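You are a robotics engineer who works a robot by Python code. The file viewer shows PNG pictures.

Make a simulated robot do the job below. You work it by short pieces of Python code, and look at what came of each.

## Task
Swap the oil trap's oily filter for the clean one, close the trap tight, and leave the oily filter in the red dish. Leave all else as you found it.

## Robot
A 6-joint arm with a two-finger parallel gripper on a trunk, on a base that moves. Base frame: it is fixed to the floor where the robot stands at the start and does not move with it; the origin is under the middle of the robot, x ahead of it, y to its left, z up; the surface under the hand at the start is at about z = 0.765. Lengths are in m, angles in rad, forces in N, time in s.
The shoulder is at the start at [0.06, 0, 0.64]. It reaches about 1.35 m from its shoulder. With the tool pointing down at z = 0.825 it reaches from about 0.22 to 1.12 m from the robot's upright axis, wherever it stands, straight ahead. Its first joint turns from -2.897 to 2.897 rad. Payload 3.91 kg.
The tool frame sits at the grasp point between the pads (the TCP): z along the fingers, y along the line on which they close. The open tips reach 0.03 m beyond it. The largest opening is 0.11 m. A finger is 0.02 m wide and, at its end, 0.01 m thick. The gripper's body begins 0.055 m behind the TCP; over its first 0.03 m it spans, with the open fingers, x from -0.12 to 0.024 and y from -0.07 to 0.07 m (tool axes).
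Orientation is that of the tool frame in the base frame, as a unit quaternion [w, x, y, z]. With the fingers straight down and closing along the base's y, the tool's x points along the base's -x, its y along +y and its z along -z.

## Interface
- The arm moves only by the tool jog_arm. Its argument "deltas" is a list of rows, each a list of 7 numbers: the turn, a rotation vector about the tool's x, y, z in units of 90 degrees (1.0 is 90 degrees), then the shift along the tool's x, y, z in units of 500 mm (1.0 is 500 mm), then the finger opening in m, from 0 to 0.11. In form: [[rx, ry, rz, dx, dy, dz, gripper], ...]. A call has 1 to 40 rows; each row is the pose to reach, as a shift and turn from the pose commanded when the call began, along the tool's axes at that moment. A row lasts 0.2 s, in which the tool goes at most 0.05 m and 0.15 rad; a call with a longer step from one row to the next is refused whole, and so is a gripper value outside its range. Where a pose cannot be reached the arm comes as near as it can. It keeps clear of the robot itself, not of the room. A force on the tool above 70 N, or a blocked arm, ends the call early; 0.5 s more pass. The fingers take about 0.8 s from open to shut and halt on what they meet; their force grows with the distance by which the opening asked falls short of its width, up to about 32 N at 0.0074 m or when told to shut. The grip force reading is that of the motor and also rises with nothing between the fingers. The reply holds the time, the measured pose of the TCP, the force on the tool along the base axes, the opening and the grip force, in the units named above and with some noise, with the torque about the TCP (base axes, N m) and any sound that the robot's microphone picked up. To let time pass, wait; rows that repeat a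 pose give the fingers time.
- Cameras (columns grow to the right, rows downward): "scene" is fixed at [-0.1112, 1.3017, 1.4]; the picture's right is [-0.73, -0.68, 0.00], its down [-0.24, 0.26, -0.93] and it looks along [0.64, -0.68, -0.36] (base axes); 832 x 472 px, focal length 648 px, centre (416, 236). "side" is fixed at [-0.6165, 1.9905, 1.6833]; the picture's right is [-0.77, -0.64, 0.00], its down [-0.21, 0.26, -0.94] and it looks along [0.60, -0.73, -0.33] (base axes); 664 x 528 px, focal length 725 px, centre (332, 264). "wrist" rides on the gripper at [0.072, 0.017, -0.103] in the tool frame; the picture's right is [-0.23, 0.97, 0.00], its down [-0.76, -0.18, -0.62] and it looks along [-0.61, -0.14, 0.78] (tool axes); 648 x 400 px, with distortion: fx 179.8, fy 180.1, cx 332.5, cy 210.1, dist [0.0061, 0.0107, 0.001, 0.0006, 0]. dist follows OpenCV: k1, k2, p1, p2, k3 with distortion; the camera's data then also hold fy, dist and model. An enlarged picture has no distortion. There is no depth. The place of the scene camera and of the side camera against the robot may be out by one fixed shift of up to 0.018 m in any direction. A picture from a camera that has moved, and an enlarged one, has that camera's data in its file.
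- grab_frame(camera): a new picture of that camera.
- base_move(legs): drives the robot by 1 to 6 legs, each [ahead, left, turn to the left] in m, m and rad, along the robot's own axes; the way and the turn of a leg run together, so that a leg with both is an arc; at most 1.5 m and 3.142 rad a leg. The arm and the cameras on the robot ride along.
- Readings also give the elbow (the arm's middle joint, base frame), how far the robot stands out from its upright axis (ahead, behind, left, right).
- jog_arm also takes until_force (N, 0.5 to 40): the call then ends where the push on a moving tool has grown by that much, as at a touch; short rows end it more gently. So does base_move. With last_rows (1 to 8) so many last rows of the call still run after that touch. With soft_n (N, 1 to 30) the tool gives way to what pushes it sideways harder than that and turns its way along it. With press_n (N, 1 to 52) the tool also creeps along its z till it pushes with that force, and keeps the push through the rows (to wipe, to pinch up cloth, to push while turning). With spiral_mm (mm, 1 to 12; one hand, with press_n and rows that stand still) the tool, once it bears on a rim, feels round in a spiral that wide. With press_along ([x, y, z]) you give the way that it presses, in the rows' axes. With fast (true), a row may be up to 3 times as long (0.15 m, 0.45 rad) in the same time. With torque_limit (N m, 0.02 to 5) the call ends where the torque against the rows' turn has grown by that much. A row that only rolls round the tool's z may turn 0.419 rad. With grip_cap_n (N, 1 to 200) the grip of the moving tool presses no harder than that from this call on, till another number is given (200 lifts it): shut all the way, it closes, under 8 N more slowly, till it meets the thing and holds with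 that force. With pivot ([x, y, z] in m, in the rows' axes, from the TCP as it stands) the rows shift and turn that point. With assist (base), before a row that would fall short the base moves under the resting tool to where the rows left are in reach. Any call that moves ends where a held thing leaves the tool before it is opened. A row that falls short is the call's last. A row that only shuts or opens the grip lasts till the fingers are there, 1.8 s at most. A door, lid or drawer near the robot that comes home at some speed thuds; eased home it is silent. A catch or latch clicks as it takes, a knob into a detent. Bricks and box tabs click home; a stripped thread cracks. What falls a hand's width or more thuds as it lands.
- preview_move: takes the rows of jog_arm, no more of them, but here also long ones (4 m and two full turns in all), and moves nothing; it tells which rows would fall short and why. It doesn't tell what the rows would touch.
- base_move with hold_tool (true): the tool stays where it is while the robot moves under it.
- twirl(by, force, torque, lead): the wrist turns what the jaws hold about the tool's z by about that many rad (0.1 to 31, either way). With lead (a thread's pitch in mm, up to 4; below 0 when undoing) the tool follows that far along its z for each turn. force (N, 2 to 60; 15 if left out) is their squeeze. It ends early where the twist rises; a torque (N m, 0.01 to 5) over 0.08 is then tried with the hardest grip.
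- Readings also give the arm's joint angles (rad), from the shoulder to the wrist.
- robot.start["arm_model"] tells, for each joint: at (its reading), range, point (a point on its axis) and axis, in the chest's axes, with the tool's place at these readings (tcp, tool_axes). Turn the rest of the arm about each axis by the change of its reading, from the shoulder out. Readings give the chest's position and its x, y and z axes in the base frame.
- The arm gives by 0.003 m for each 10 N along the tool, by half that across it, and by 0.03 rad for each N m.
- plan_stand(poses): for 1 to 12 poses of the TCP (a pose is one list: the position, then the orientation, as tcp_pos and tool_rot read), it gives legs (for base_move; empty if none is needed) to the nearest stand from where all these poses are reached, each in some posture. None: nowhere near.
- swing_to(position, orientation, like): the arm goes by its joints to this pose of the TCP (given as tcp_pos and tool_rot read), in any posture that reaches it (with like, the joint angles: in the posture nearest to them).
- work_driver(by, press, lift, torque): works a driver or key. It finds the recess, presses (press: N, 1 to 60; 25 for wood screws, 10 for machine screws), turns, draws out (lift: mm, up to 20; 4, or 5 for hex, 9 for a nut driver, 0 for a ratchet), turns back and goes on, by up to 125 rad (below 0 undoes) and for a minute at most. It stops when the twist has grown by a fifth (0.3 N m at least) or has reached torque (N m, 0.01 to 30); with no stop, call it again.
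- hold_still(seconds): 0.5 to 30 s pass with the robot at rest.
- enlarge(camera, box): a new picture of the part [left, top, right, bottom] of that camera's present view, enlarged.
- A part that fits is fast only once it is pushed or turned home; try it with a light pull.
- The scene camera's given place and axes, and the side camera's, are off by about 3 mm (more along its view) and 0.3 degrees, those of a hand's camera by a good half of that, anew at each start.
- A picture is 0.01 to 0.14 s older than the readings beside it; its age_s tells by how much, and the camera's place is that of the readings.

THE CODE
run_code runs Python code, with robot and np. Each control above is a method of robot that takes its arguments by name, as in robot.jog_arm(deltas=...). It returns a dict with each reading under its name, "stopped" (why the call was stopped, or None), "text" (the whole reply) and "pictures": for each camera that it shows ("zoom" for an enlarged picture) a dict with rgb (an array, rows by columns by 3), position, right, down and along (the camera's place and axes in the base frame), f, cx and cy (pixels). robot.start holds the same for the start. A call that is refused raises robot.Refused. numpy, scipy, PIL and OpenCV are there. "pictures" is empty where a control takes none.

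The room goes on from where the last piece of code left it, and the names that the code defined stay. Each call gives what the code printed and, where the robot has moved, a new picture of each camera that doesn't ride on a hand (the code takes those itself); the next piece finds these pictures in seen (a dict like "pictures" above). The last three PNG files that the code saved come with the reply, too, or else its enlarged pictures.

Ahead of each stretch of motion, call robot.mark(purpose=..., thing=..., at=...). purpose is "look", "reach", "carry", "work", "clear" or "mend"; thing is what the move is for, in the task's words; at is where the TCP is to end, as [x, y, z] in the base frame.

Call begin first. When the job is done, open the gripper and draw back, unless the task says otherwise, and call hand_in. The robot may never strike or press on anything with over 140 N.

Request:
begin()

```text
The code runs in /workdir/runs/start0.
time: 0.0
tcp_pos: [0.6819, -0.4304, 1.0403]
tool_rot: [0.001, 0.0, 1.0, 0.0]
force: [0.0, 0.0, -0.1]
wrist_torque: [-0.03, -0.03, 0.0]
gripper_width: 0.1101
gripper_force: 0.0
joint angles: [0.606, 0.271, 0.0, 1.292, 0.002, 1.573, -0.607]
elbow: [0.2276, -0.1154, 1.2006]
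robot x, y, heading: [0.0007, -0.0015, 0.004]
stands out: [0.805, 0.305, 0.305, 0.5]
chest position: [0.0635, -0.0018, 0.6397]
chest axes: [[1.0, 0.0, -0.0037], [0.0, 1.0, 0.0019], [0.0037, -0.0019, 1.0]]
at 0 s; pictures: scene, side
```

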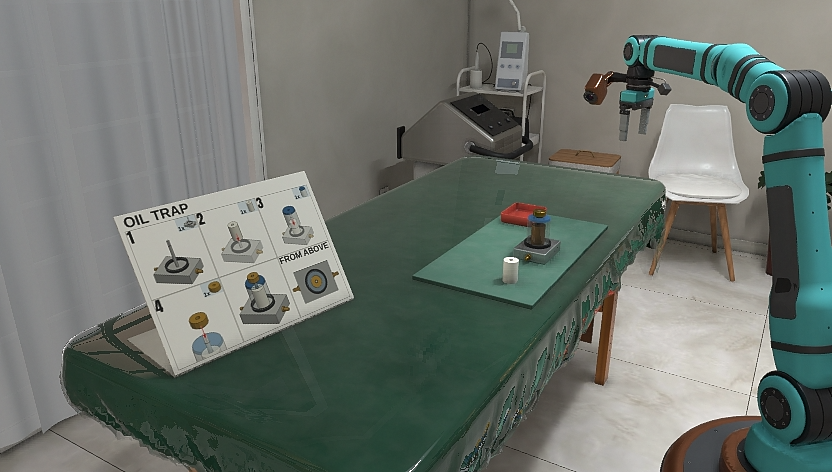

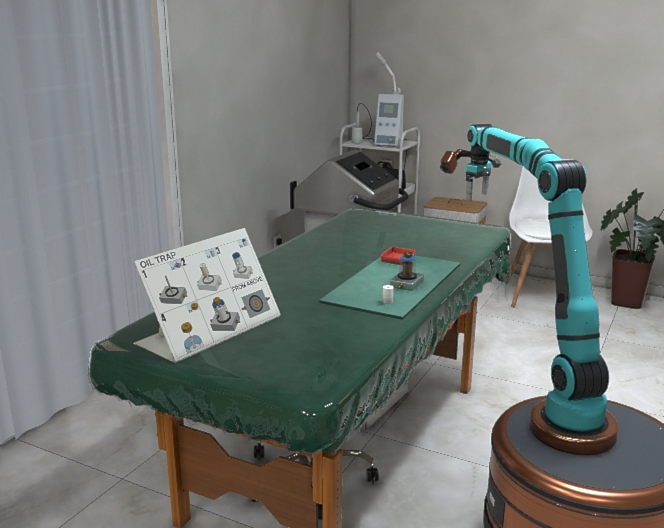

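```python
from PIL import Image
def save(p,name):
    Image.fromarray(p['rgb']).save(name)
r=robot.enlarge(camera='scene',box=[105,165,365,385]); save(r['pictures']['zoom'],'card.png'); print({k:v for k,v in r['pictures']['zoom'].items() if k!='rgb'}, r['pictures']['zoom']['rgb'].shape)
r=robot.enlarge(camera='scene',box=[470,190,600,300]); save(r['pictures']['zoom'],'trap.png'); zs=r['pictures']['zoom']
r=robot.grab_frame(camera='wrist'); save(r['pictures']['wrist'],'wrist.png'); w0=r['pictures']['wrist']; print({k:v for k,v in w0.items() if k!='rgb'})
print(robot.start.keys()); print(robot.start['arm_model'])
```

```text
{'position': array([-0.1112,  1.3017,  1.4   ]), 'right': array([-0.729 , -0.6845,  0.    ]), 'down': array([-0.2438,  0.2596, -0.9344]), 'along': array([ 0.6396, -0.6812, -0.3561]), 'f': 1391.1, 'cx': 804.3, 'cy': 152.3, 'age_s': 0.024} (472, 832, 3)
{'position': array([ 0.6091, -0.4139,  1.1424]), 'right': array([2.264e-01, 9.740e-01, 6.000e-04]), 'down': array([ 0.7601, -0.177 ,  0.6252]), 'along': array([ 0.6091, -0.1411, -0.7805]), 'f': 179.8, 'cx': 332.5, 'cy': 210.1, 'fy': 180.1, 'dist': array([0.0061, 0.0107, 0.001 , 0.0006, 0.    ]), 'model': 'radial', 'age_s': 0.044}
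dict_keys(['stopped', 'text', 'time', 'tcp_pos', 'tool_rot', 'force', 'wrist_torque', 'gripper_width', 'gripper_force', 'joint angles', 'elbow', 'robot x, y, heading', 'stands out', 'chest position', 'chest axes', 'pictures', 'arm_model'])
{'at': [0.60633, 0.27105, 0.0, 1.29207, 0.0014, 1.57324, -0.6065], 'range': [[-2.86234, 2.86234], [-1.46608, 2.05949], [0.0, 0.0], [0.03491, 2.56563], [-2.86234, 2.86234], [-2.00713, 2.00713], [-3.00197, 3.00197]], 'point': [[-0.0018, 0.0009, -0.1493], [-0.0024, 0.0012, 0.0007], [0.0361, -0.0256, 0.1723], [0.1625, -0.1135, 0.5604], [0.306, -0.213, 0.6087], [0.6117, -0.425, 0.6131], [0.6123, -0.4252, 0.5431]], 'axis': [[0.0037, -0.0019, -1.0], [0.5698, 0.8218, 0.0005], [0.0, 0.0, 0.0], [0.5698, 0.8218, 0.0005], [0.8217, -0.5698, 0.0119], [0.5698, 0.8218, 0.002], [0.0089, -0.0037, -1.0]], 'slides': [False, False, False, False, False, False, False], 'tcp': [0.6135, -0.4257, 0.4081], 'tool_axes': [[-1.0, -0.0003, -0.0089], [-0.0003, 1.0, -0.0037], [0.0089, -0.0037, -1.0]]}
at 0 s; pictures: card.png, trap.png, wrist.png
```

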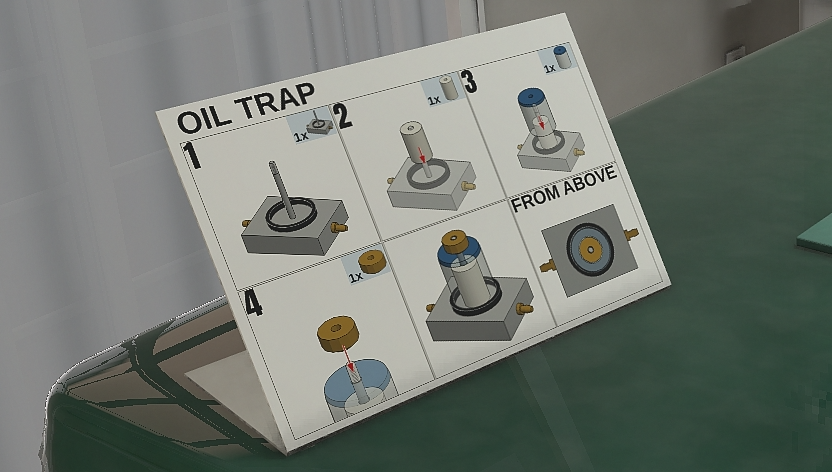

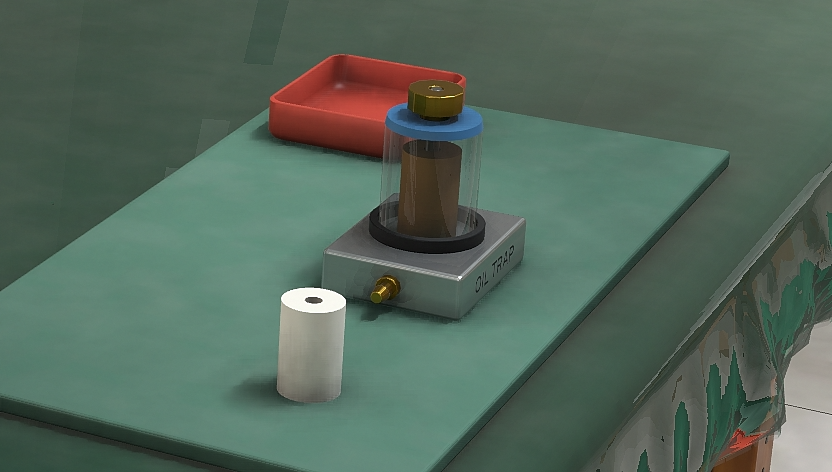

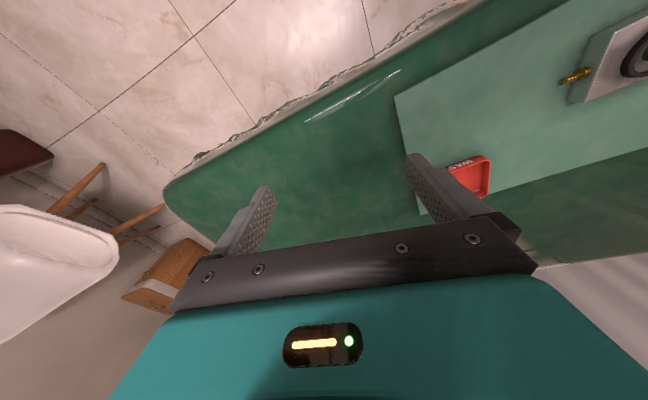

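```python
r=robot.enlarge(camera='scene',box=[150,260,300,375]); save(r['pictures']['zoom'],'card2.png')
r=robot.enlarge(camera='scene',box=[490,200,590,290]); save(r['pictures']['zoom'],'trap.png'); zs=r['pictures']['zoom']; print({k:v for k,v in zs.items() if k!='rgb'})
r=robot.enlarge(camera='side',box=[360,235,450,315]); save(r['pictures']['zoom'],'trap2.png'); zd=r['pictures']['zoom']; print({k:v for k,v in zd.items() if k!='rgb'})
```

```text
{'position': array([-0.1112,  1.3017,  1.4   ]), 'right': array([-0.729 , -0.6845,  0.    ]), 'down': array([-0.2438,  0.2596, -0.9344]), 'along': array([ 0.6396, -0.6812, -0.3561]), 'f': 3400.5, 'cx': -234.3, 'cy': 188.8, 'age_s': 0.024}
{'position': array([-0.6165,  1.9905,  1.6833]), 'right': array([-0.7694, -0.6388,  0.    ]), 'down': array([-0.213 ,  0.2566, -0.9428]), 'along': array([ 0.6022, -0.7253, -0.3335]), 'f': 4787.2, 'cx': -149.8, 'cy': 191.4, 'age_s': 0.03}
at 0 s; pictures: card2.png, trap.png, trap2.png
```

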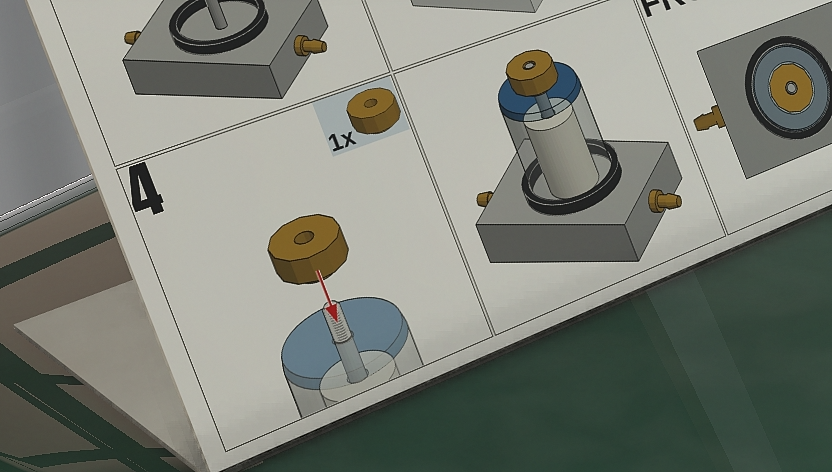

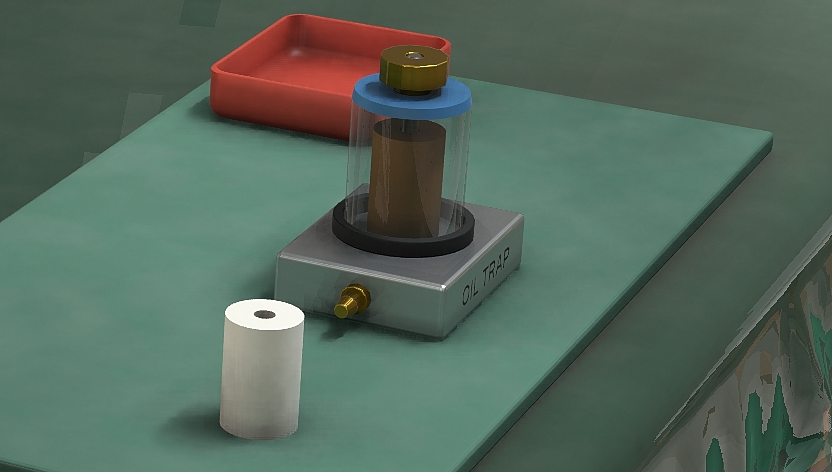

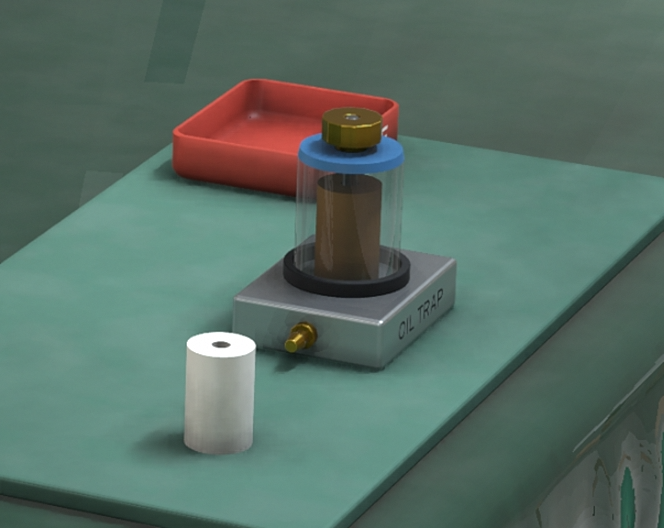

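```python
import cv2
from scipy.spatial.transform import Rotation as Rot
def ray(p,u,v):
    if 'dist' in p and p.get('dist') is not None and np.any(np.array(p['dist'])!=0):
        K=np.array([[p['f'],0,p['cx']],[0,p.get('fy',p['f']),p['cy']],[0,0,1]])
        x,y=cv2.undistortPoints(np.array([[[u,v]]],float),K,np.array(p['dist'],float))[0,0]
    else:
        x=(u-p['cx'])/p['f']; y=(v-p['cy'])/p.get('fy',p['f'])
    d=np.array(p['along'])+x*np.array(p['right'])+y*np.array(p['down'])
    return np.array(p['position'],float), d/np.linalg.norm(d)
def onz(p,u,v,z):
    o,d=ray(p,u,v); return o+d*(z-o[2])/d[2]
def proj(p,X):
    X=np.atleast_2d(np.array(X,float))-np.array(p['position'])
    c=np.stack([X@np.array(p['right']),X@np.array(p['down']),X@np.array(p['along'])],1)
    if 'dist' in p and p.get('dist') is not None and np.any(np.array(p['dist'])!=0):
        K=np.array([[p['f'],0,p['cx']],[0,p.get('fy',p['f']),p['cy']],[0,0,1]])
        return cv2.projectPoints(c,np.zeros(3),np.zeros(3),K,np.array(p['dist'],float))[0][:,0]
    return np.stack([p['cx']+p['f']*c[:,0]/c[:,2],p['cy']+p.get('fy',p['f'])*c[:,1]/c[:,2]],1)
def tri(obs):
    A=np.zeros((3,3));b=np.zeros(3)
    rs=[ray(*o) for o in obs]
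    for o,d in rs:
        M=np.eye(3)-np.outer(d,d);A+=M;b+=M@o
    X=np.linalg.solve(A,b)
    return X,[np.linalg.norm(np.cross(X-o,d)) for o,d in rs]
np.set_printoptions(precision=4,suppress=True)
print('stud top',tri([(zs,415,56),(zd,352,117)]))
print('filter top',tri([(zs,264,314),(zd,221,345)]))
print('corner',tri([(zs,443,288),(zd,381,321)]))
print('tip',tri([(zs,341,312),(zd,290,346)]))
for z in (0.765,0.775):
    print(z,'filter bottom',onz(zs,259,424,z),onz(zd,218,441,z),'corner bottom',onz(zs,441,339,z),onz(zd,380,367,z))
r=robot.enlarge(camera='wrist',box=[500,0,648,130]); save(r['pictures']['zoom'],'wz.png'); wz=r['pictures']['zoom']; print({k:v for k,v in wz.items() if k!='rgb'})
r=robot.enlarge(camera='wrist',box=[380,80,520,220]); save(r['pictures']['zoom'],'wz2.png'); wz2=r['pictures']['zoom']
```

```text
stud top (array([0.6879, 0.0126, 0.895 ]), [np.float64(0.003703536117811314), np.float64(0.003703536117811068)])
filter top (array([ 0.7879, -0.0211,  0.7298]), [np.float64(0.0014361529231207313), np.float64(0.0014361529231207491)])
corner (array([ 0.7064, -0.0546,  0.7555]), [np.float64(0.0024923397414062377), np.float64(0.0024923397414064003)])
tip (array([ 0.7718, -0.0655,  0.7209]), [np.float64(0.0024332931316640785), np.float64(0.0024332931316641015)])
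0.765 filter bottom [0.6691 0.1508 0.765 ] [0.6601 0.1643 0.765 ] corner bottom [0.6623 0.0142 0.765 ] [0.654  0.0281 0.765 ]
0.775 filter bottom [0.6568 0.1689 0.775 ] [0.6462 0.1841 0.775 ] corner bottom [0.6501 0.0345 0.775 ] [0.6401 0.0495 0.775 ]
{'position': array([ 0.6091, -0.4139,  1.1424]), 'right': array([0.2264, 0.974 , 0.0006]), 'down': array([ 0.7601, -0.177 ,  0.6252]), 'along': array([ 0.6091, -0.1411, -0.7805]), 'f': 567.6, 'cx': -380.2, 'cy': 629.1, 'age_s': 0.044}
at 0 s; pictures: wz.png, wz2.png
```

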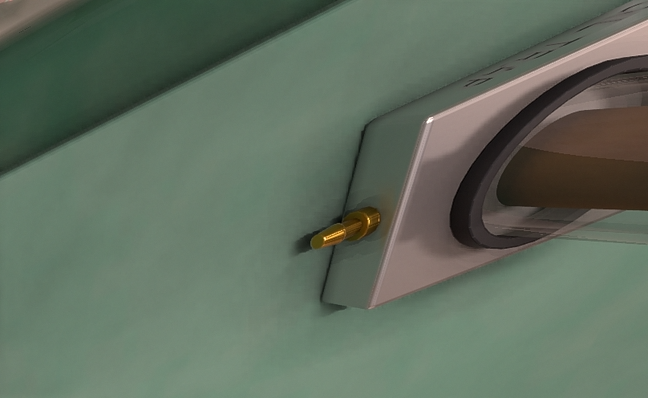

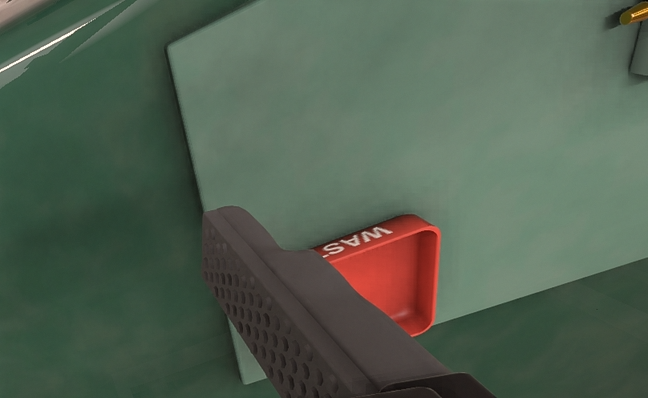

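```python
print('corner top',tri([(zs,522,214),(wz,429,121)]),tri([(zd,455,259),(wz,429,121)]))
print('corner bot',tri([(zs,520,266),(wz,366,125)]),tri([(zd,454,302),(wz,366,125)]))
print('mat corner',tri([(zs,772,133),(wz2,168,46)]))
for z in (0.765,0.77,0.775):
    print(z,onz(wz,366,125,z),onz(wz,322,301,z),onz(wz2,168,46,z),onz(zs,772,133,z), onz(zs,520,266,z))
for z in (0.795,0.8,0.805):
    print(z,onz(wz,429,121,z),onz(wz,371,307,z),'|',onz(zs,522,214,z),onz(zs,443,288,z),onz(zs,277,256,z))
```

```text
corner top (array([ 0.6706, -0.0616,  0.8054]), [np.float64(0.001908064734977724), np.float64(0.0019080647349776303)]) (array([ 0.6694, -0.0576,  0.7996]), [np.float64(0.004462557042398926), np.float64(0.004462557042399045)])
corner bot (array([ 0.6701, -0.0622,  0.7785]), [np.float64(0.002345716785407826), np.float64(0.0023457167854076975)]) (array([ 0.6694, -0.0593,  0.7742]), [np.float64(0.003965372117994029), np.float64(0.003965372117994009)])
mat corner (array([ 0.6723, -0.3211,  0.7775]), [np.float64(0.0015318017618428162), np.float64(0.0015318017618426208)])
0.765 [ 0.6746 -0.0474  0.765 ] [ 0.7579 -0.0282  0.765 ] [ 0.676  -0.3172  0.765 ] [ 0.6861 -0.3531  0.765 ] [ 0.6838 -0.0903  0.765 ]
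0.77 [ 0.6737 -0.0522  0.77  ] [ 0.7559 -0.0333  0.77  ] [ 0.6751 -0.3185  0.77  ] [ 0.6798 -0.34    0.77  ] [ 0.6775 -0.0794  0.77  ]
0.775 [ 0.6729 -0.0571  0.775 ] [ 0.7539 -0.0384  0.775 ] [ 0.6742 -0.3198  0.775 ] [ 0.6736 -0.327   0.775 ] [ 0.6712 -0.0684  0.775 ]
0.795 [ 0.6743 -0.0492  0.795 ] [ 0.7553 -0.0316  0.795 ] | [ 0.6815 -0.0841  0.795 ] [0.6578 0.0235 0.795 ] [0.7371 0.0435 0.795 ]
0.8 [ 0.6734 -0.0545  0.8   ] [ 0.7532 -0.0371  0.8   ] | [ 0.675  -0.0726  0.8   ] [0.6515 0.034  0.8   ] [0.73   0.0539 0.8   ]
0.805 [ 0.6724 -0.0597  0.805 ] [ 0.7511 -0.0426  0.805 ] | [ 0.6684 -0.0612  0.805 ] [0.6451 0.0446 0.805 ] [0.723  0.0643 0.805 ]
at 0 s; pictures: none, as the robot has not moved
```

```python
def onvert(p,u,v,xy):
    o,d=ray(p,u,v); t=((np.array(xy)-o[:2])@d[:2])/(d[:2]@d[:2]); return o+t*d,t
r=robot.enlarge(camera='scene',box=[500,200,580,278]); zs2=r['pictures']['zoom']; 
r=robot.enlarge(camera='scene',box=[522,203,558,255]); zs3=r['pictures']['zoom']; save(zs3,'trap.png'); print(zs3['f'])
c=(0.697,0.001)
for n,(u,v) in dict(stud=(415,56),nutL=(381,55),nutR=(449,57),nutbotL=(380,81),capL=(353,88),capR=(472,94),capbotL=(352,98),filtL=(372,127),filtR=(445,131),ringL=(333,213),ringR=(475,222),ringbotL=(332,226)).items():
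    print(n,onvert(zs,u,v,c))
fb=onz(zs,259,424,0.776);print(fb)
for n,(u,v) in dict(top=(264,314),L=(224,313),R=(304,316),hl=(254,314),hr=(275,315)).items():
    print(n,onvert(zs,u,v,fb[:2]))
for uv in [(211,70),(292,13),(451,42)]: print(onz(zs,*uv,0.802))
print(onz(zs,212,113,0.776))
print(tri([(zs,211,70),(wz2,430,333)]))
for uv in [(437,229),(432,330),(320,256)]: print(onz(wz2,*uv,0.802))
```

```text
5885.5
stud (array([0.696 , 0.0004, 0.8941]), np.float64(1.612758589259309))
nutL (array([0.7092, 0.0087, 0.8936]), np.float64(1.6128501713503978))
nutR (array([ 0.6827, -0.0076,  0.8946]), np.float64(1.6124852526199243))
nutbotL (array([0.7089, 0.0085, 0.8808]), np.float64(1.6169181128937904))
capL (array([0.7191, 0.0153, 0.8766]), np.float64(1.618115933635788))
capR (array([ 0.6726, -0.0135,  0.8774]), np.float64(1.61781873469529))
capbotL (array([0.7192, 0.0153, 0.8716]), np.float64(1.6197293287090686))
filtL (array([0.7108, 0.0098, 0.8577]), np.float64(1.6244319501182833))
filtR (array([ 0.6821, -0.008 ,  0.8582]), np.float64(1.6242848877105234))
ringL (array([0.7237, 0.0184, 0.8134]), np.float64(1.6395572954475648))
ringR (array([ 0.6674, -0.0165,  0.8139]), np.float64(1.6393058158271914))
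ringbotL (array([0.7238, 0.0184, 0.8067]), np.float64(1.6419464414672724))
[0.6556 0.1707 0.776 ]
top (array([0.656, 0.171, 0.828]), np.float64(1.4812584171766472))
L (array([0.67  , 0.1808, 0.8275]), np.float64(1.4813765204710232))
R (array([0.6418, 0.1616, 0.8283]), np.float64(1.4810558459350136))
hl (array([0.6595, 0.1734, 0.8278]), np.float64(1.4813578086393027))
hr (array([0.6521, 0.1684, 0.8279]), np.float64(1.481309894943141))
[ 0.9105 -0.1402  0.802 ]
[ 0.9367 -0.2537  0.802 ]
[ 0.8418 -0.2709  0.802 ]
[ 0.9113 -0.1441  0.776 ]
(array([ 0.9082, -0.133 ,  0.8073]), [np.float64(0.0035180933122161097), np.float64(0.0035180933122159115)])
[ 0.8227 -0.1465  0.802 ]
[ 0.9148 -0.125   0.802 ]
[ 0.826  -0.2226  0.802 ]
at 0 s; pictures: trap.png
```

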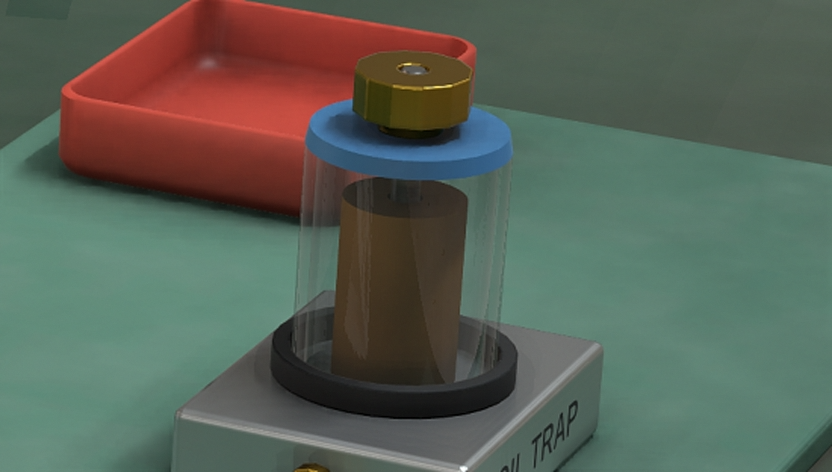

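```python
RD=np.array([[-1.,0,0],[0,1,0],[0,0,-1]])
def q2R(q): return Rot.from_quat([q[1],q[2],q[3],q[0]]).as_matrix()
def Rz(a): return Rot.from_rotvec([0,0,a]).as_matrix()
S={'r':robot.start,'g':0.11}
def upd(r,quiet=False):
    S['r']=r
    if not quiet:
        R=q2R(r['tool_rot'])
        print('t',r['time'],'pos',np.array(r['tcp_pos']),'rv',Rot.from_matrix(R@RD.T).as_rotvec(),'F',r['force'],'T',r['wrist_torque'],'w',r['gripper_width'],'gf',r['gripper_force'],'q7',r['joint angles'][-1],'stopped',r['stopped'])
        ex=[l for l in r['text'].split('\n') if not any(l.startswith(k) for k in ('time','tcp_pos','tool_rot','force:','wrist_torque','gripper_','joint angles','elbow','robot x','stands out','chest'))]
        if ex: print('   ',ex)
    return r
def cur(): return np.array(S['r']['tcp_pos'],float), q2R(S['r']['tool_rot'])
def rows_abs(poses,p0,R0):
    rows=[]
    for p,R,g in poses:
        rv=Rot.from_matrix(R0.T@R).as_rotvec()/(np.pi/2); d=R0.T@(np.array(p)-p0)/0.5
        rows.append([*map(float,rv),*map(float,d),float(g)])
    return rows
def path(wps,Rend=None,g=None,vmax=0.04,blend=0.03,p0=None,R0=None,gspan=(0,1),rspan=(0,1),nmin=2):
    """rounded polyline through wps, eased at both ends"""
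    pc,Rc=cur()
    p0=pc if p0 is None else np.array(p0,float); R0=Rc if R0 is None else R0
    Rend=R0 if Rend is None else Rend
    g0=S['g']; g=g0 if g is None else g
    P=[p0]+[np.array(w,float) for w in wps]; pts=[P[0]]
    for i in range(1,len(P)-1):
        a,b,c=P[i-1],P[i],P[i+1]
        bl=blend[i-1] if hasattr(blend,'__len__') else blend
        la,lc=np.linalg.norm(b-a),np.linalg.norm(c-b)
        A=b+(a-b)/la*min(bl,la*(0.5 if i>1 else 0.95)); C=b+(c-b)/lc*min(bl,lc*(0.5 if i<len(P)-2 else 0.95))
        for t in np.linspace(0,1,15): pts.append((1-t)**2*A+2*t*(1-t)*b+t*t*C)
    pts.append(P[-1]); pts=np.array(pts)
    s=np.r_[0,np.cumsum(np.linalg.norm(np.diff(pts,axis=0),axis=1))]; L=s[-1]
    rv=Rot.from_matrix(R0.T@Rend).as_rotvec(); ang=np.linalg.norm(rv)
    n=int(max(nmin,np.ceil(L/vmax*1.25),np.ceil(ang/0.13*1.25/(rspan[1]-rspan[0]))))
    tt=np.linspace(0,1,1001); v=np.minimum(1,np.minimum(tt,1-tt)/0.2); u=np.cumsum(v); u/=u[-1]
    out=[]
    for k in range(1,n+1):
        f=np.interp(k/n,tt,u)
        p=np.array([np.interp(f*L,s,pts[:,j]) for j in range(3)])
        fr=np.clip((f-rspan[0])/(rspan[1]-rspan[0]),0,1); fg=np.clip((f-gspan[0])/(gspan[1]-gspan[0]),0,1)
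        out.append((p,R0@Rot.from_rotvec(rv*fr).as_matrix(),g0+(g-g0)*fg))
    return out,p0,R0
def go(wps,Rend=None,g=None,jog={},**kw):
    out,p0,R0=path(wps,Rend,g,**kw)
    r=robot.jog_arm(deltas=rows_abs(out,p0,R0),**jog); S['g']=out[-1][2]
    return upd(r)
def zoom(cam,X,half,name=None):
    p=robot.grab_frame(camera=cam)['pictures'][cam]
    u,v=proj(p,X)[0]; H,W=p['rgb'].shape[:2]; hw=half*W/H
    z=robot.enlarge(camera=cam,box=[int(max(0,u-hw)),int(max(0,v-half)),int(min(W,u+hw)),int(min(H,v+half))])['pictures']['zoom']
    if name: save(z,name)
    return z
robot.mark(purpose='reach',thing='nut of the oil trap',at=[0.697,0.001,0.96])
go([[0.697,0.001,1.02],[0.697,0.001,0.96]],RD,0.055,blend=0.05)
w1=robot.grab_frame(camera='wrist')['pictures']['wrist']; save(w1,'wrist.png')
z1=zoom('wrist',[0.697,0.001,0.87],45,'z1.png')
```

```text
t 4.5 pos [0.6956 0.0031 0.9631] rv [-0.004  0.002  0.   ] F [-0.2, -0.1, 1.2] T [0.03, 0.02, 0.01] w 0.0548 gf 0.0 q7 0.007 stopped None
    ["joints allow a turn about the tool's z of: [2.967, -2.967]"]
at 4 s; pictures: scene, side, wrist.png, z1.png
```

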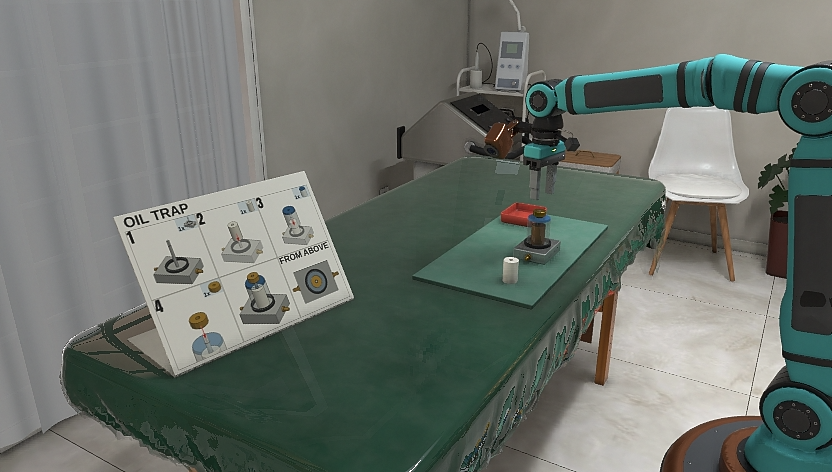

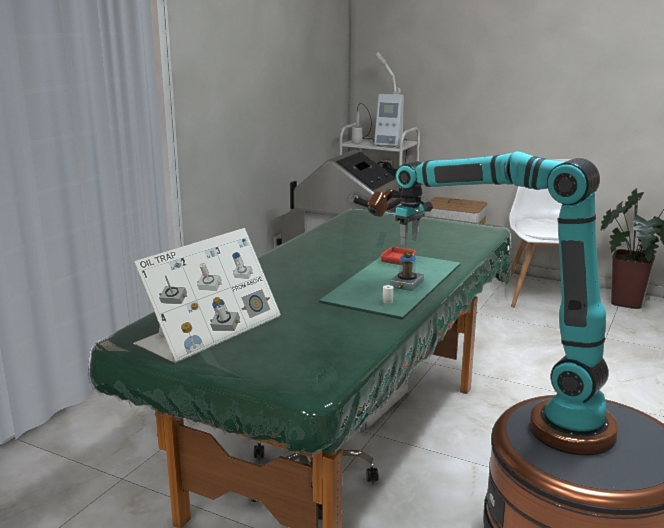

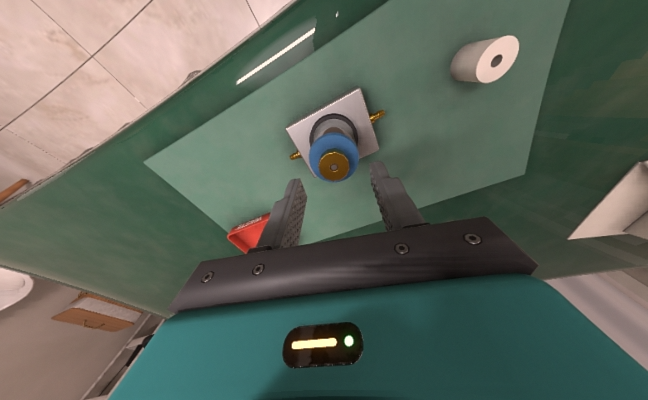

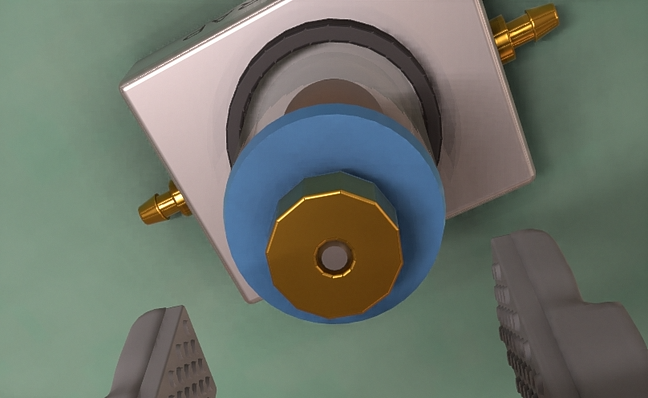

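```python
zs4=zoom('scene',[0.697,0.001,0.915],39,'zs4.png')
p,R=cur()
for sy in (-1,1):
    for sx in (-1,1):
        X=p+R@np.array([sx*0.01,sy*0.0274,0.03]); print(sx,sy,X,proj(zs4,X),proj(z1,X))
print('nut',tri([(z1,334.5,257),(zs,415,56)]),tri([(z1,334.5,257),(zd,352,117)]))
print('corner',tri([(z1,122,88),(wz,429,121)]),tri([(z1,122,88),(zs,522,214)]))
print('corner2',tri([(z1,247,302),(wz,371,307)]))
print('barb',tri([(z1,141,215),(wz,316,243)]))
zf=zoom('wrist',[0.656,0.171,0.81],45,'zf.png')
```

```text
-1 -1 [ 0.7055 -0.0244  0.9332] [[438.4826 177.4996]] [[211.0427 389.7361]]
1 -1 [ 0.6855 -0.0244  0.9332] [[480.9515 187.3794]] [[176.8891 302.8528]]
-1 1 [0.7055 0.0304 0.933 ] [[362.2612 207.5889]] [[484.7007 335.5951]]
1 1 [0.6855 0.0304 0.933 ] [[405.123  217.9573]] [[472.4    239.2569]]
nut (array([0.6982, 0.0013, 0.8949]), [np.float64(0.0025174201520757607), np.float64(0.002517420152075935)]) (array([ 0.7003, -0.0002,  0.8869]), [np.float64(0.004126392884457237), np.float64(0.0041263928844576655)])
corner (array([ 0.6728, -0.0585,  0.8038]), [np.float64(0.00012410705459305358), np.float64(0.00012410705459301894)]) (array([ 0.6703, -0.0593,  0.8053]), [np.float64(0.0026132655056858305), np.float64(0.002613265505685874)])
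corner2 (array([ 0.7517, -0.042 ,  0.8046]), [np.float64(0.0003648929676642159), np.float64(0.0003648929676644771)])
barb (array([ 0.7168, -0.0719,  0.7914]), [np.float64(1.0033683021452897e-06), np.float64(1.0033683020239736e-06)])
at 4 s; pictures: zs4.png, zf.png
```

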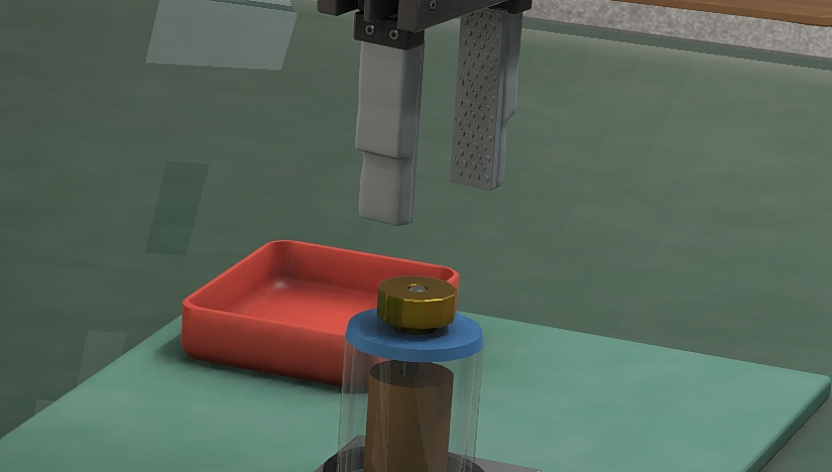

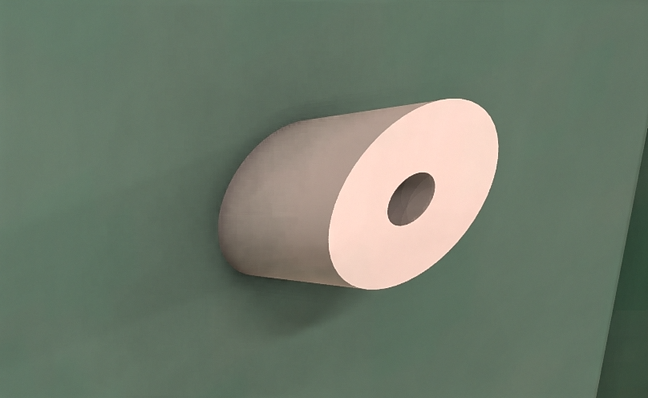

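```python
p,R=cur()
fl=zoom('wrist',p+R@np.array([0.0,-0.028,0.02]),34,'fl.png')
fr=zoom('wrist',p+R@np.array([0.0,0.028,0.02]),34,'fr.png')
def mark_img(z,pts,name,scale=1):
    im=z['rgb'].copy()
    if scale!=1: im=cv2.resize(im,None,fx=scale,fy=scale,interpolation=cv2.INTER_CUBIC)
    for u,v in pts: cv2.circle(im,(int(round((u+.5)*scale-.5)),int(round((v+.5)*scale-.5))),1,(0,255,255),-1)
    Image.fromarray(im).save(name)
im=cv2.resize(zs4['rgb'][140:250,340:540],None,fx=5,fy=5,interpolation=cv2.INTER_CUBIC); Image.fromarray(im).save('crop.png')
P1=(p.copy(),R.copy())
```

```text
at 4 s; pictures: fl.png, fr.png, crop.png
```

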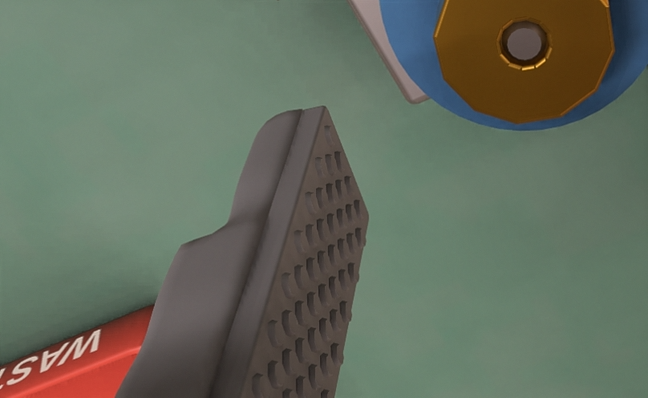

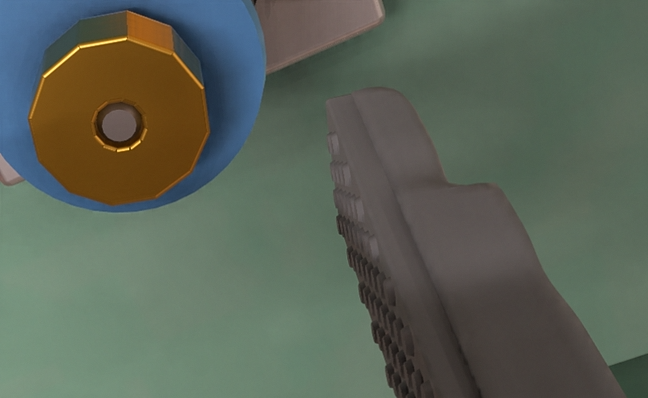

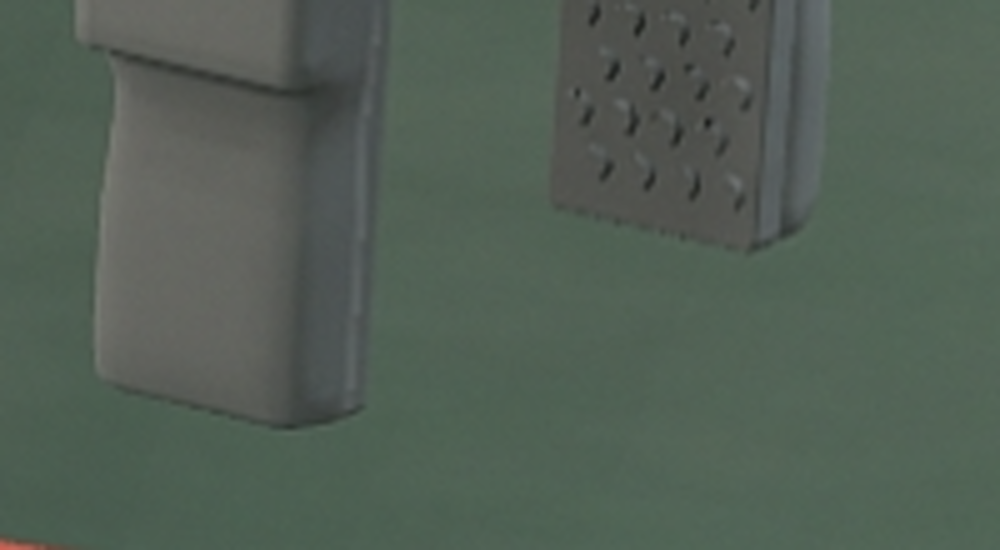

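```python
from scipy.optimize import least_squares
P0=(np.array(robot.start['tcp_pos']),q2R(robot.start['tool_rot']))
def adj_scene(z,d):
    q=dict(z); Q=Rot.from_rotvec(d[3:6]).as_matrix()
    q['position']=np.array(z['position'])+d[:3]
    for k in('right','down','along'): q[k]=Q@np.array(z[k])
    return q
def adj_wrist(z,d,R):
    q=dict(z); Q=Rot.from_rotvec(R@d[3:6]).as_matrix()
    q['position']=np.array(z['position'])+R@d[:3]
    for k in('right','down','along'): q[k]=Q@np.array(z[k])
    return q
def unpack(x): return x[:6],x[6:12],x[12],x[13],x[14:].reshape(-1,3)
pts0=np.array([[0.698,0.001,0.894],[0.672,-0.059,0.804],[0.752,-0.042,0.804],[0.65,0.044,0.804],[0.673,-0.32,0.776],[0.656,0.171,0.828]])
def res(x):
    ds,dw,e,hw,X=unpack(x); out=[]
    p,R=P1
    F=lambda sx,sy,w=0.0548,p=p,R=R:p+R@np.array([sx*hw,sy*(w/2+e),0.03])
    Sx=lambda z:adj_scene(z,ds); W=lambda z,R=R:adj_wrist(z,dw,R)
    def ob(z,X,uv,s=1.5): out.extend((proj(z,X)[0]-uv)/s)
    ob(W(fl),F(1,-1),(325,106));ob(W(fl),F(-1,-1),(369,217),2);ob(W(fr),F(1,1),(326,99))
    ob(W(wz2,P0[1]),F(1,1,0.11,*P0),(203,212),2.5)
    ob(Sx(zs4),F(-1,-1),(450.4,181),.7);ob(Sx(zs4),F(1,-1),(491,190),.7);ob(Sx(zs4),F(1,1),(413.2,221.6),.7)
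    ob(W(z1),X[0],(334.5,256.5),1);ob(Sx(zs3),X[0],(412.5,69),1)
    ob(W(z1),X[1],(122,88));ob(W(wz,P0[1]),X[1],(429,121));ob(Sx(zs3),X[1],(601,344),2)
    ob(W(z1),X[2],(247,302));ob(W(wz,P0[1]),X[2],(371,307));ob(Sx(zs3),X[2],(325,292),3)
    ob(Sx(zs),X[3],(443,288)); out.append((X[3][2]-X[1][2])/0.0005); out.append((X[2][2]-X[1][2])/0.0005); out.append((X[3][0]-.65)/0.05)
    ob(Sx(zs),X[4],(772,133),2);ob(W(wz2,P0[1]),X[4],(168,46),2);ob(W(w1),X[4],(144,161),1)
    ob(Sx(zs),X[5],(264,314),1);ob(W(zf),X[5],(411,199),1.5)
    out.extend(ds[:3]/0.01);out.extend(ds[3:]/0.005);out.extend(dw[:3]/0.002);out.extend(dw[3:]/0.003);out.append((e-0.0005)/0.001);out.append((hw-0.0097)/0.0005)
    return np.array(out)
sol=least_squares(res,np.r_[np.zeros(12),0.0005,0.01,pts0.ravel()],x_scale=0.001)
DS,DW,e,hw,X=unpack(sol.x); print(DS,DW,e,hw);print(X);print(np.round(sol.fun,1))
cov=np.linalg.inv(sol.jac.T@sol.jac); print(np.sqrt(np.diag(cov))[:17])
```

```text
[-0.001   0.0069  0.0053  0.001   0.0008  0.0008] [ 0.0004 -0.002  -0.0002  0.0005 -0.0007  0.0011] 0.0011150844020888465 0.00968645540534082
[[ 0.7011  0.      0.894 ]
 [ 0.6726 -0.061   0.8042]
 [ 0.7519 -0.044   0.8043]
 [ 0.6498  0.0441  0.8042]
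 [ 0.6744 -0.3216  0.7759]
 [ 0.658   0.1751  0.8294]]
[ 0.1 -0.6 -0.4 -0.6 -0.2  0.2 -0.7 -0.4 -0.4 -1.   0.2 -0.2 -0.8  0.2
  0.6  0.8  1.   0.5 -0.8  0.2  0.3 -0.4 -0.9  0.3  0.5 -0.4 -0.3  0.4
  0.6 -0.3 -0.  -0.  -0.   0.1 -0.   0.1  0.9  0.5  0.2 -0.8  0.9  0.3
  0.2  0.2  0.2 -0.1  0.7  0.5  0.2  0.2  0.2  0.2 -1.  -0.1  0.2 -0.2
  0.4  0.6 -0. ]
[0.0059 0.0059 0.0052 0.003  0.0034 0.0025 0.0006 0.0004 0.0008 0.0022
 0.0026 0.0013 0.0002 0.0001 0.0003 0.0003 0.0004]
at 4 s; pictures: none, as the robot has not moved
```

```python
C=np.array([0.701,0.0])
def Wz(z,R=None): return adj_wrist(z,DW,cur()[1] if R is None else R)
def Sz(z): return adj_scene(z,DS)
def topview(z,c,zz,half=0.035,n=700):
    g=np.linspace(-half,half,n); Y,Xg=np.meshgrid(-g,-g)  # up=+x, left=+y
    Pp=np.stack([Xg.ravel()+c[0],Y.ravel()+c[1],np.full(n*n,zz)],1)
    uv=proj(z,Pp).reshape(n,n,2).astype(np.float32)
    return cv2.remap(z['rgb'],uv[...,0],uv[...,1],cv2.INTER_CUBIC)
for uv in [(127,38),(81,43),(44,76),(29,121),(44,167),(82,197),(128,204),(171,186),(202,149),(209,125),(203,87),(172,53)]:
    X=onz(Wz(fr),*uv,0.8935); d=X[:2]-C; print(uv,round(np.hypot(*d),4),round(np.degrees(np.arctan2(d[1],d[0])),1), round(np.degrees(np.arctan2(d[1],d[0]))%30,1))
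im=topview(Wz(z1),C,0.894); cv2.drawMarker(im,(350,350),(0,255,255),cv2.MARKER_CROSS,20,1); Image.fromarray(im).save('top.png')
for n,(u,v) in dict(nutL=(356,68),nutR=(473,72),nutbotL=(353,106),nutbotR=(469,112),capL=(308,130),capR=(513,140),capbotL=(306,146),filtL=(343,194),filtR=(468,203),hubL=(378,129),hubR=(440,131)).items():
    X,t=onvert(Sz(zs3),u,v,C); print(n,X,np.linalg.norm(X[:2]-C))
```

```text
(127, 38) 0.0153 162.4 12.4
(81, 43) 0.0158 -168.8 11.2
(44, 76) 0.0155 -136.9 13.1
(29, 121) 0.0159 -104.5 15.5
(44, 167) 0.0161 -71.1 18.9
(82, 197) 0.0161 -38.2 21.8
(128, 204) 0.0162 -7.3 22.7
(171, 186) 0.0156 24.3 24.3
(202, 149) 0.0155 58.3 28.3
(209, 125) 0.0157 75.6 15.6
(203, 87) 0.0158 101.8 11.8
(172, 53) 0.0154 132.1 12.1
nutL [0.714  0.0082 0.8935] 0.015377661321597362
nutR [ 0.6875 -0.0082  0.8944] 0.015749297213912217
nutbotL [0.7141 0.0083 0.8826] 0.015487119953475067
nutbotR [ 0.6878 -0.008   0.883 ] 0.015491436233863586
capL [0.7238 0.0147 0.875 ] 0.027102256402395195
capR [ 0.6772 -0.0142  0.8759] 0.027713824149475517
capbotL [0.724  0.0149 0.8704] 0.027358517567627753
filtL [0.715  0.0089 0.8571] 0.016562700510886836
filtR [ 0.6864 -0.0088  0.8569] 0.017058725975820012
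hubL [0.7081 0.0045 0.8764] 0.00838755981312657
hubR [ 0.694  -0.0043  0.877 ] 0.00817029909873749
at 4 s; pictures: top.png
```

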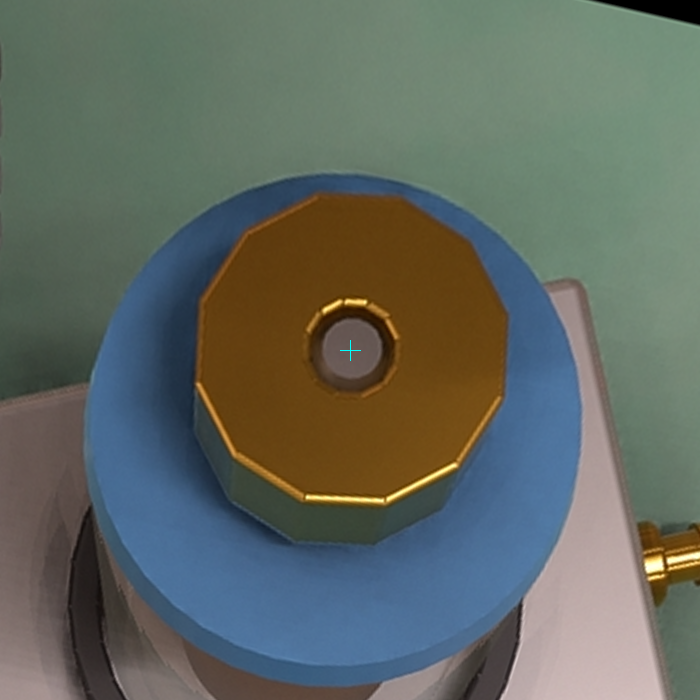

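```python
RN=Rz(-0.04)@RD
robot.mark(purpose='reach',thing='nut of the oil trap',at=[0.701,0.0,0.910])
go([[0.701,0.0,0.935],[0.701,0.0,0.910]],RN,0.042,vmax=0.015,blend=0.012,rspan=(0,0.6))
z2=zoom('wrist',[0.701,0.0,0.885],45,'z2.png'); P2=cur()
zs5=zoom('scene',[0.701,0.0,0.88],39,'zs5.png')
print(onz(Wz(z2),324,200,0.894))
im=topview(Wz(z2),C,0.894); cv2.drawMarker(im,(350,350),(0,255,255),cv2.MARKER_CROSS,20,1); Image.fromarray(im).save('top.png')
```

```text
t 6.3 pos [ 0.6992 -0.0002  0.9076] rv [ 0.004  0.    -0.04 ] F [-1.0, 0.4, -0.2] T [0.02, 0.01, 0.0] w 0.042 gf 0.1 q7 0.035 stopped None
    ["joints allow a turn about the tool's z of: [2.967, -2.967]"]
[ 0.6947 -0.0009  0.894 ]
at 6 s; pictures: scene, side, z2.png, zs5.png, top.png
```

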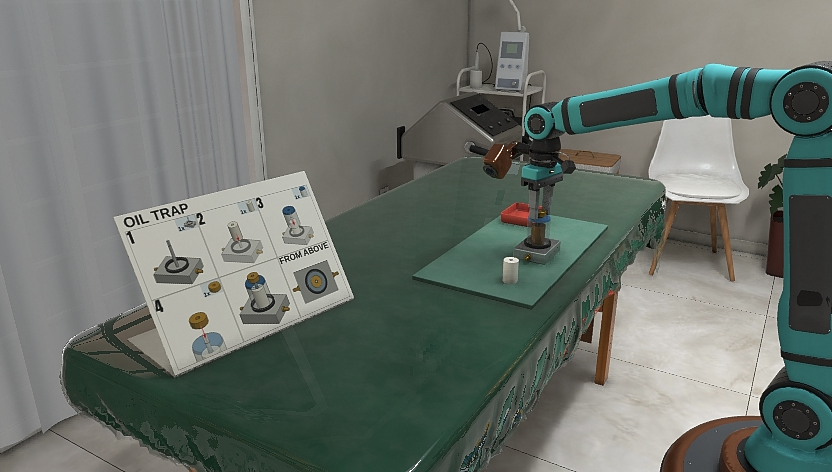

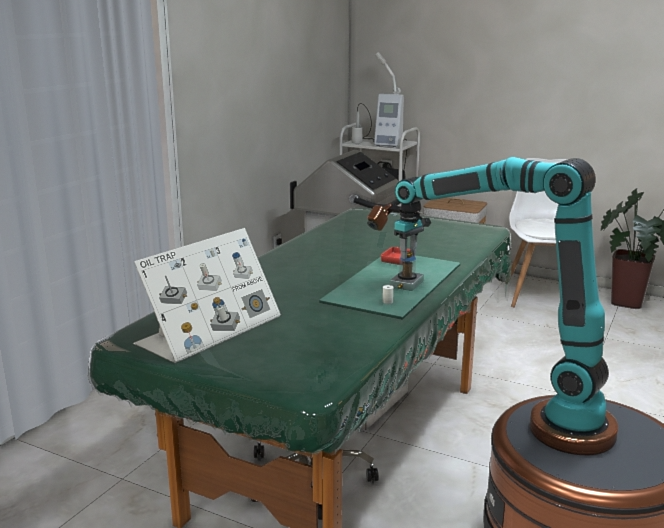

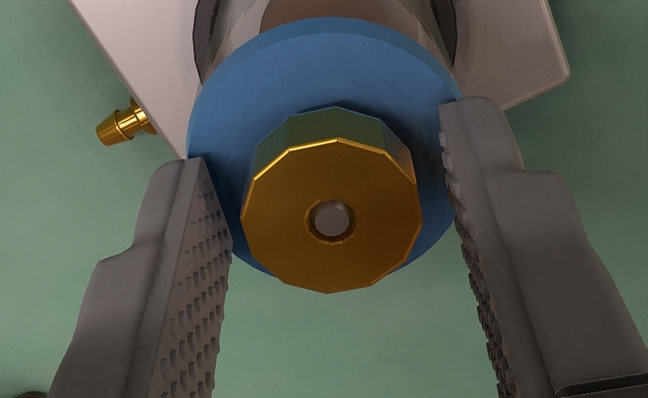

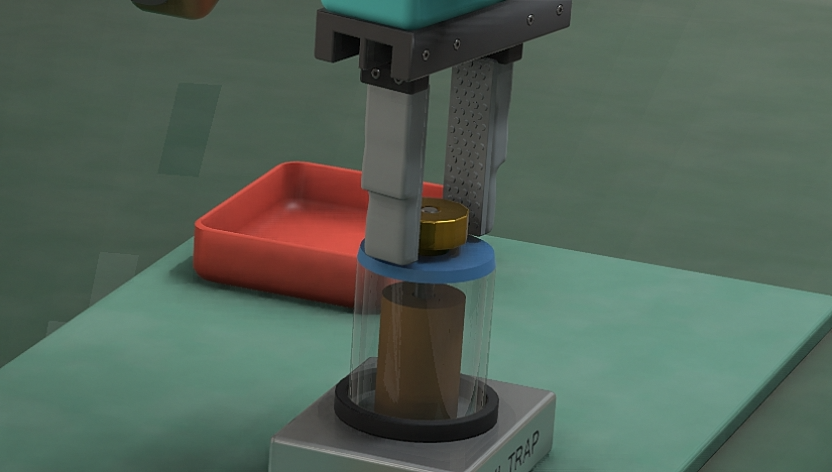

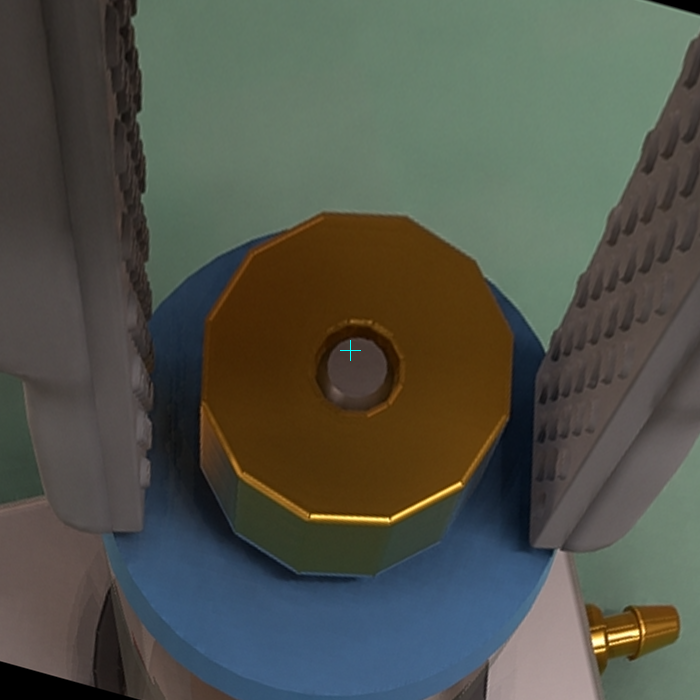

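```python
for i in range(5):
    r=robot.grab_frame(camera='wrist'); print(r.get('tcp_pos'),r.get('tool_rot'),r['pictures']['wrist']['position'],r['pictures']['wrist']['along'])
z=robot.enlarge(camera='scene',box=[185,305,235,365])['pictures']['zoom']
Image.fromarray(cv2.resize(z['rgb'][:, 250:600],None,fx=2,fy=2,interpolation=cv2.INTER_CUBIC)).save('card3.png')
z=robot.enlarge(camera='scene',box=[145,225,215,295])['pictures']['zoom']
Image.fromarray(cv2.resize(z['rgb'][:, 200:650],None,fx=2,fy=2,interpolation=cv2.INTER_CUBIC)).save('card4.png')
```

```text
None None [0.6264 0.0175 1.0114] [ 0.6017 -0.1608 -0.7824]
None None [0.6264 0.0175 1.0114] [ 0.6017 -0.1608 -0.7824]
None None [0.6264 0.0175 1.0114] [ 0.6017 -0.1608 -0.7824]
None None [0.6264 0.0175 1.0114] [ 0.6017 -0.1608 -0.7824]
None None [0.6264 0.0175 1.0114] [ 0.6017 -0.1608 -0.7824]
at 6 s; pictures: card3.png, card4.png
```

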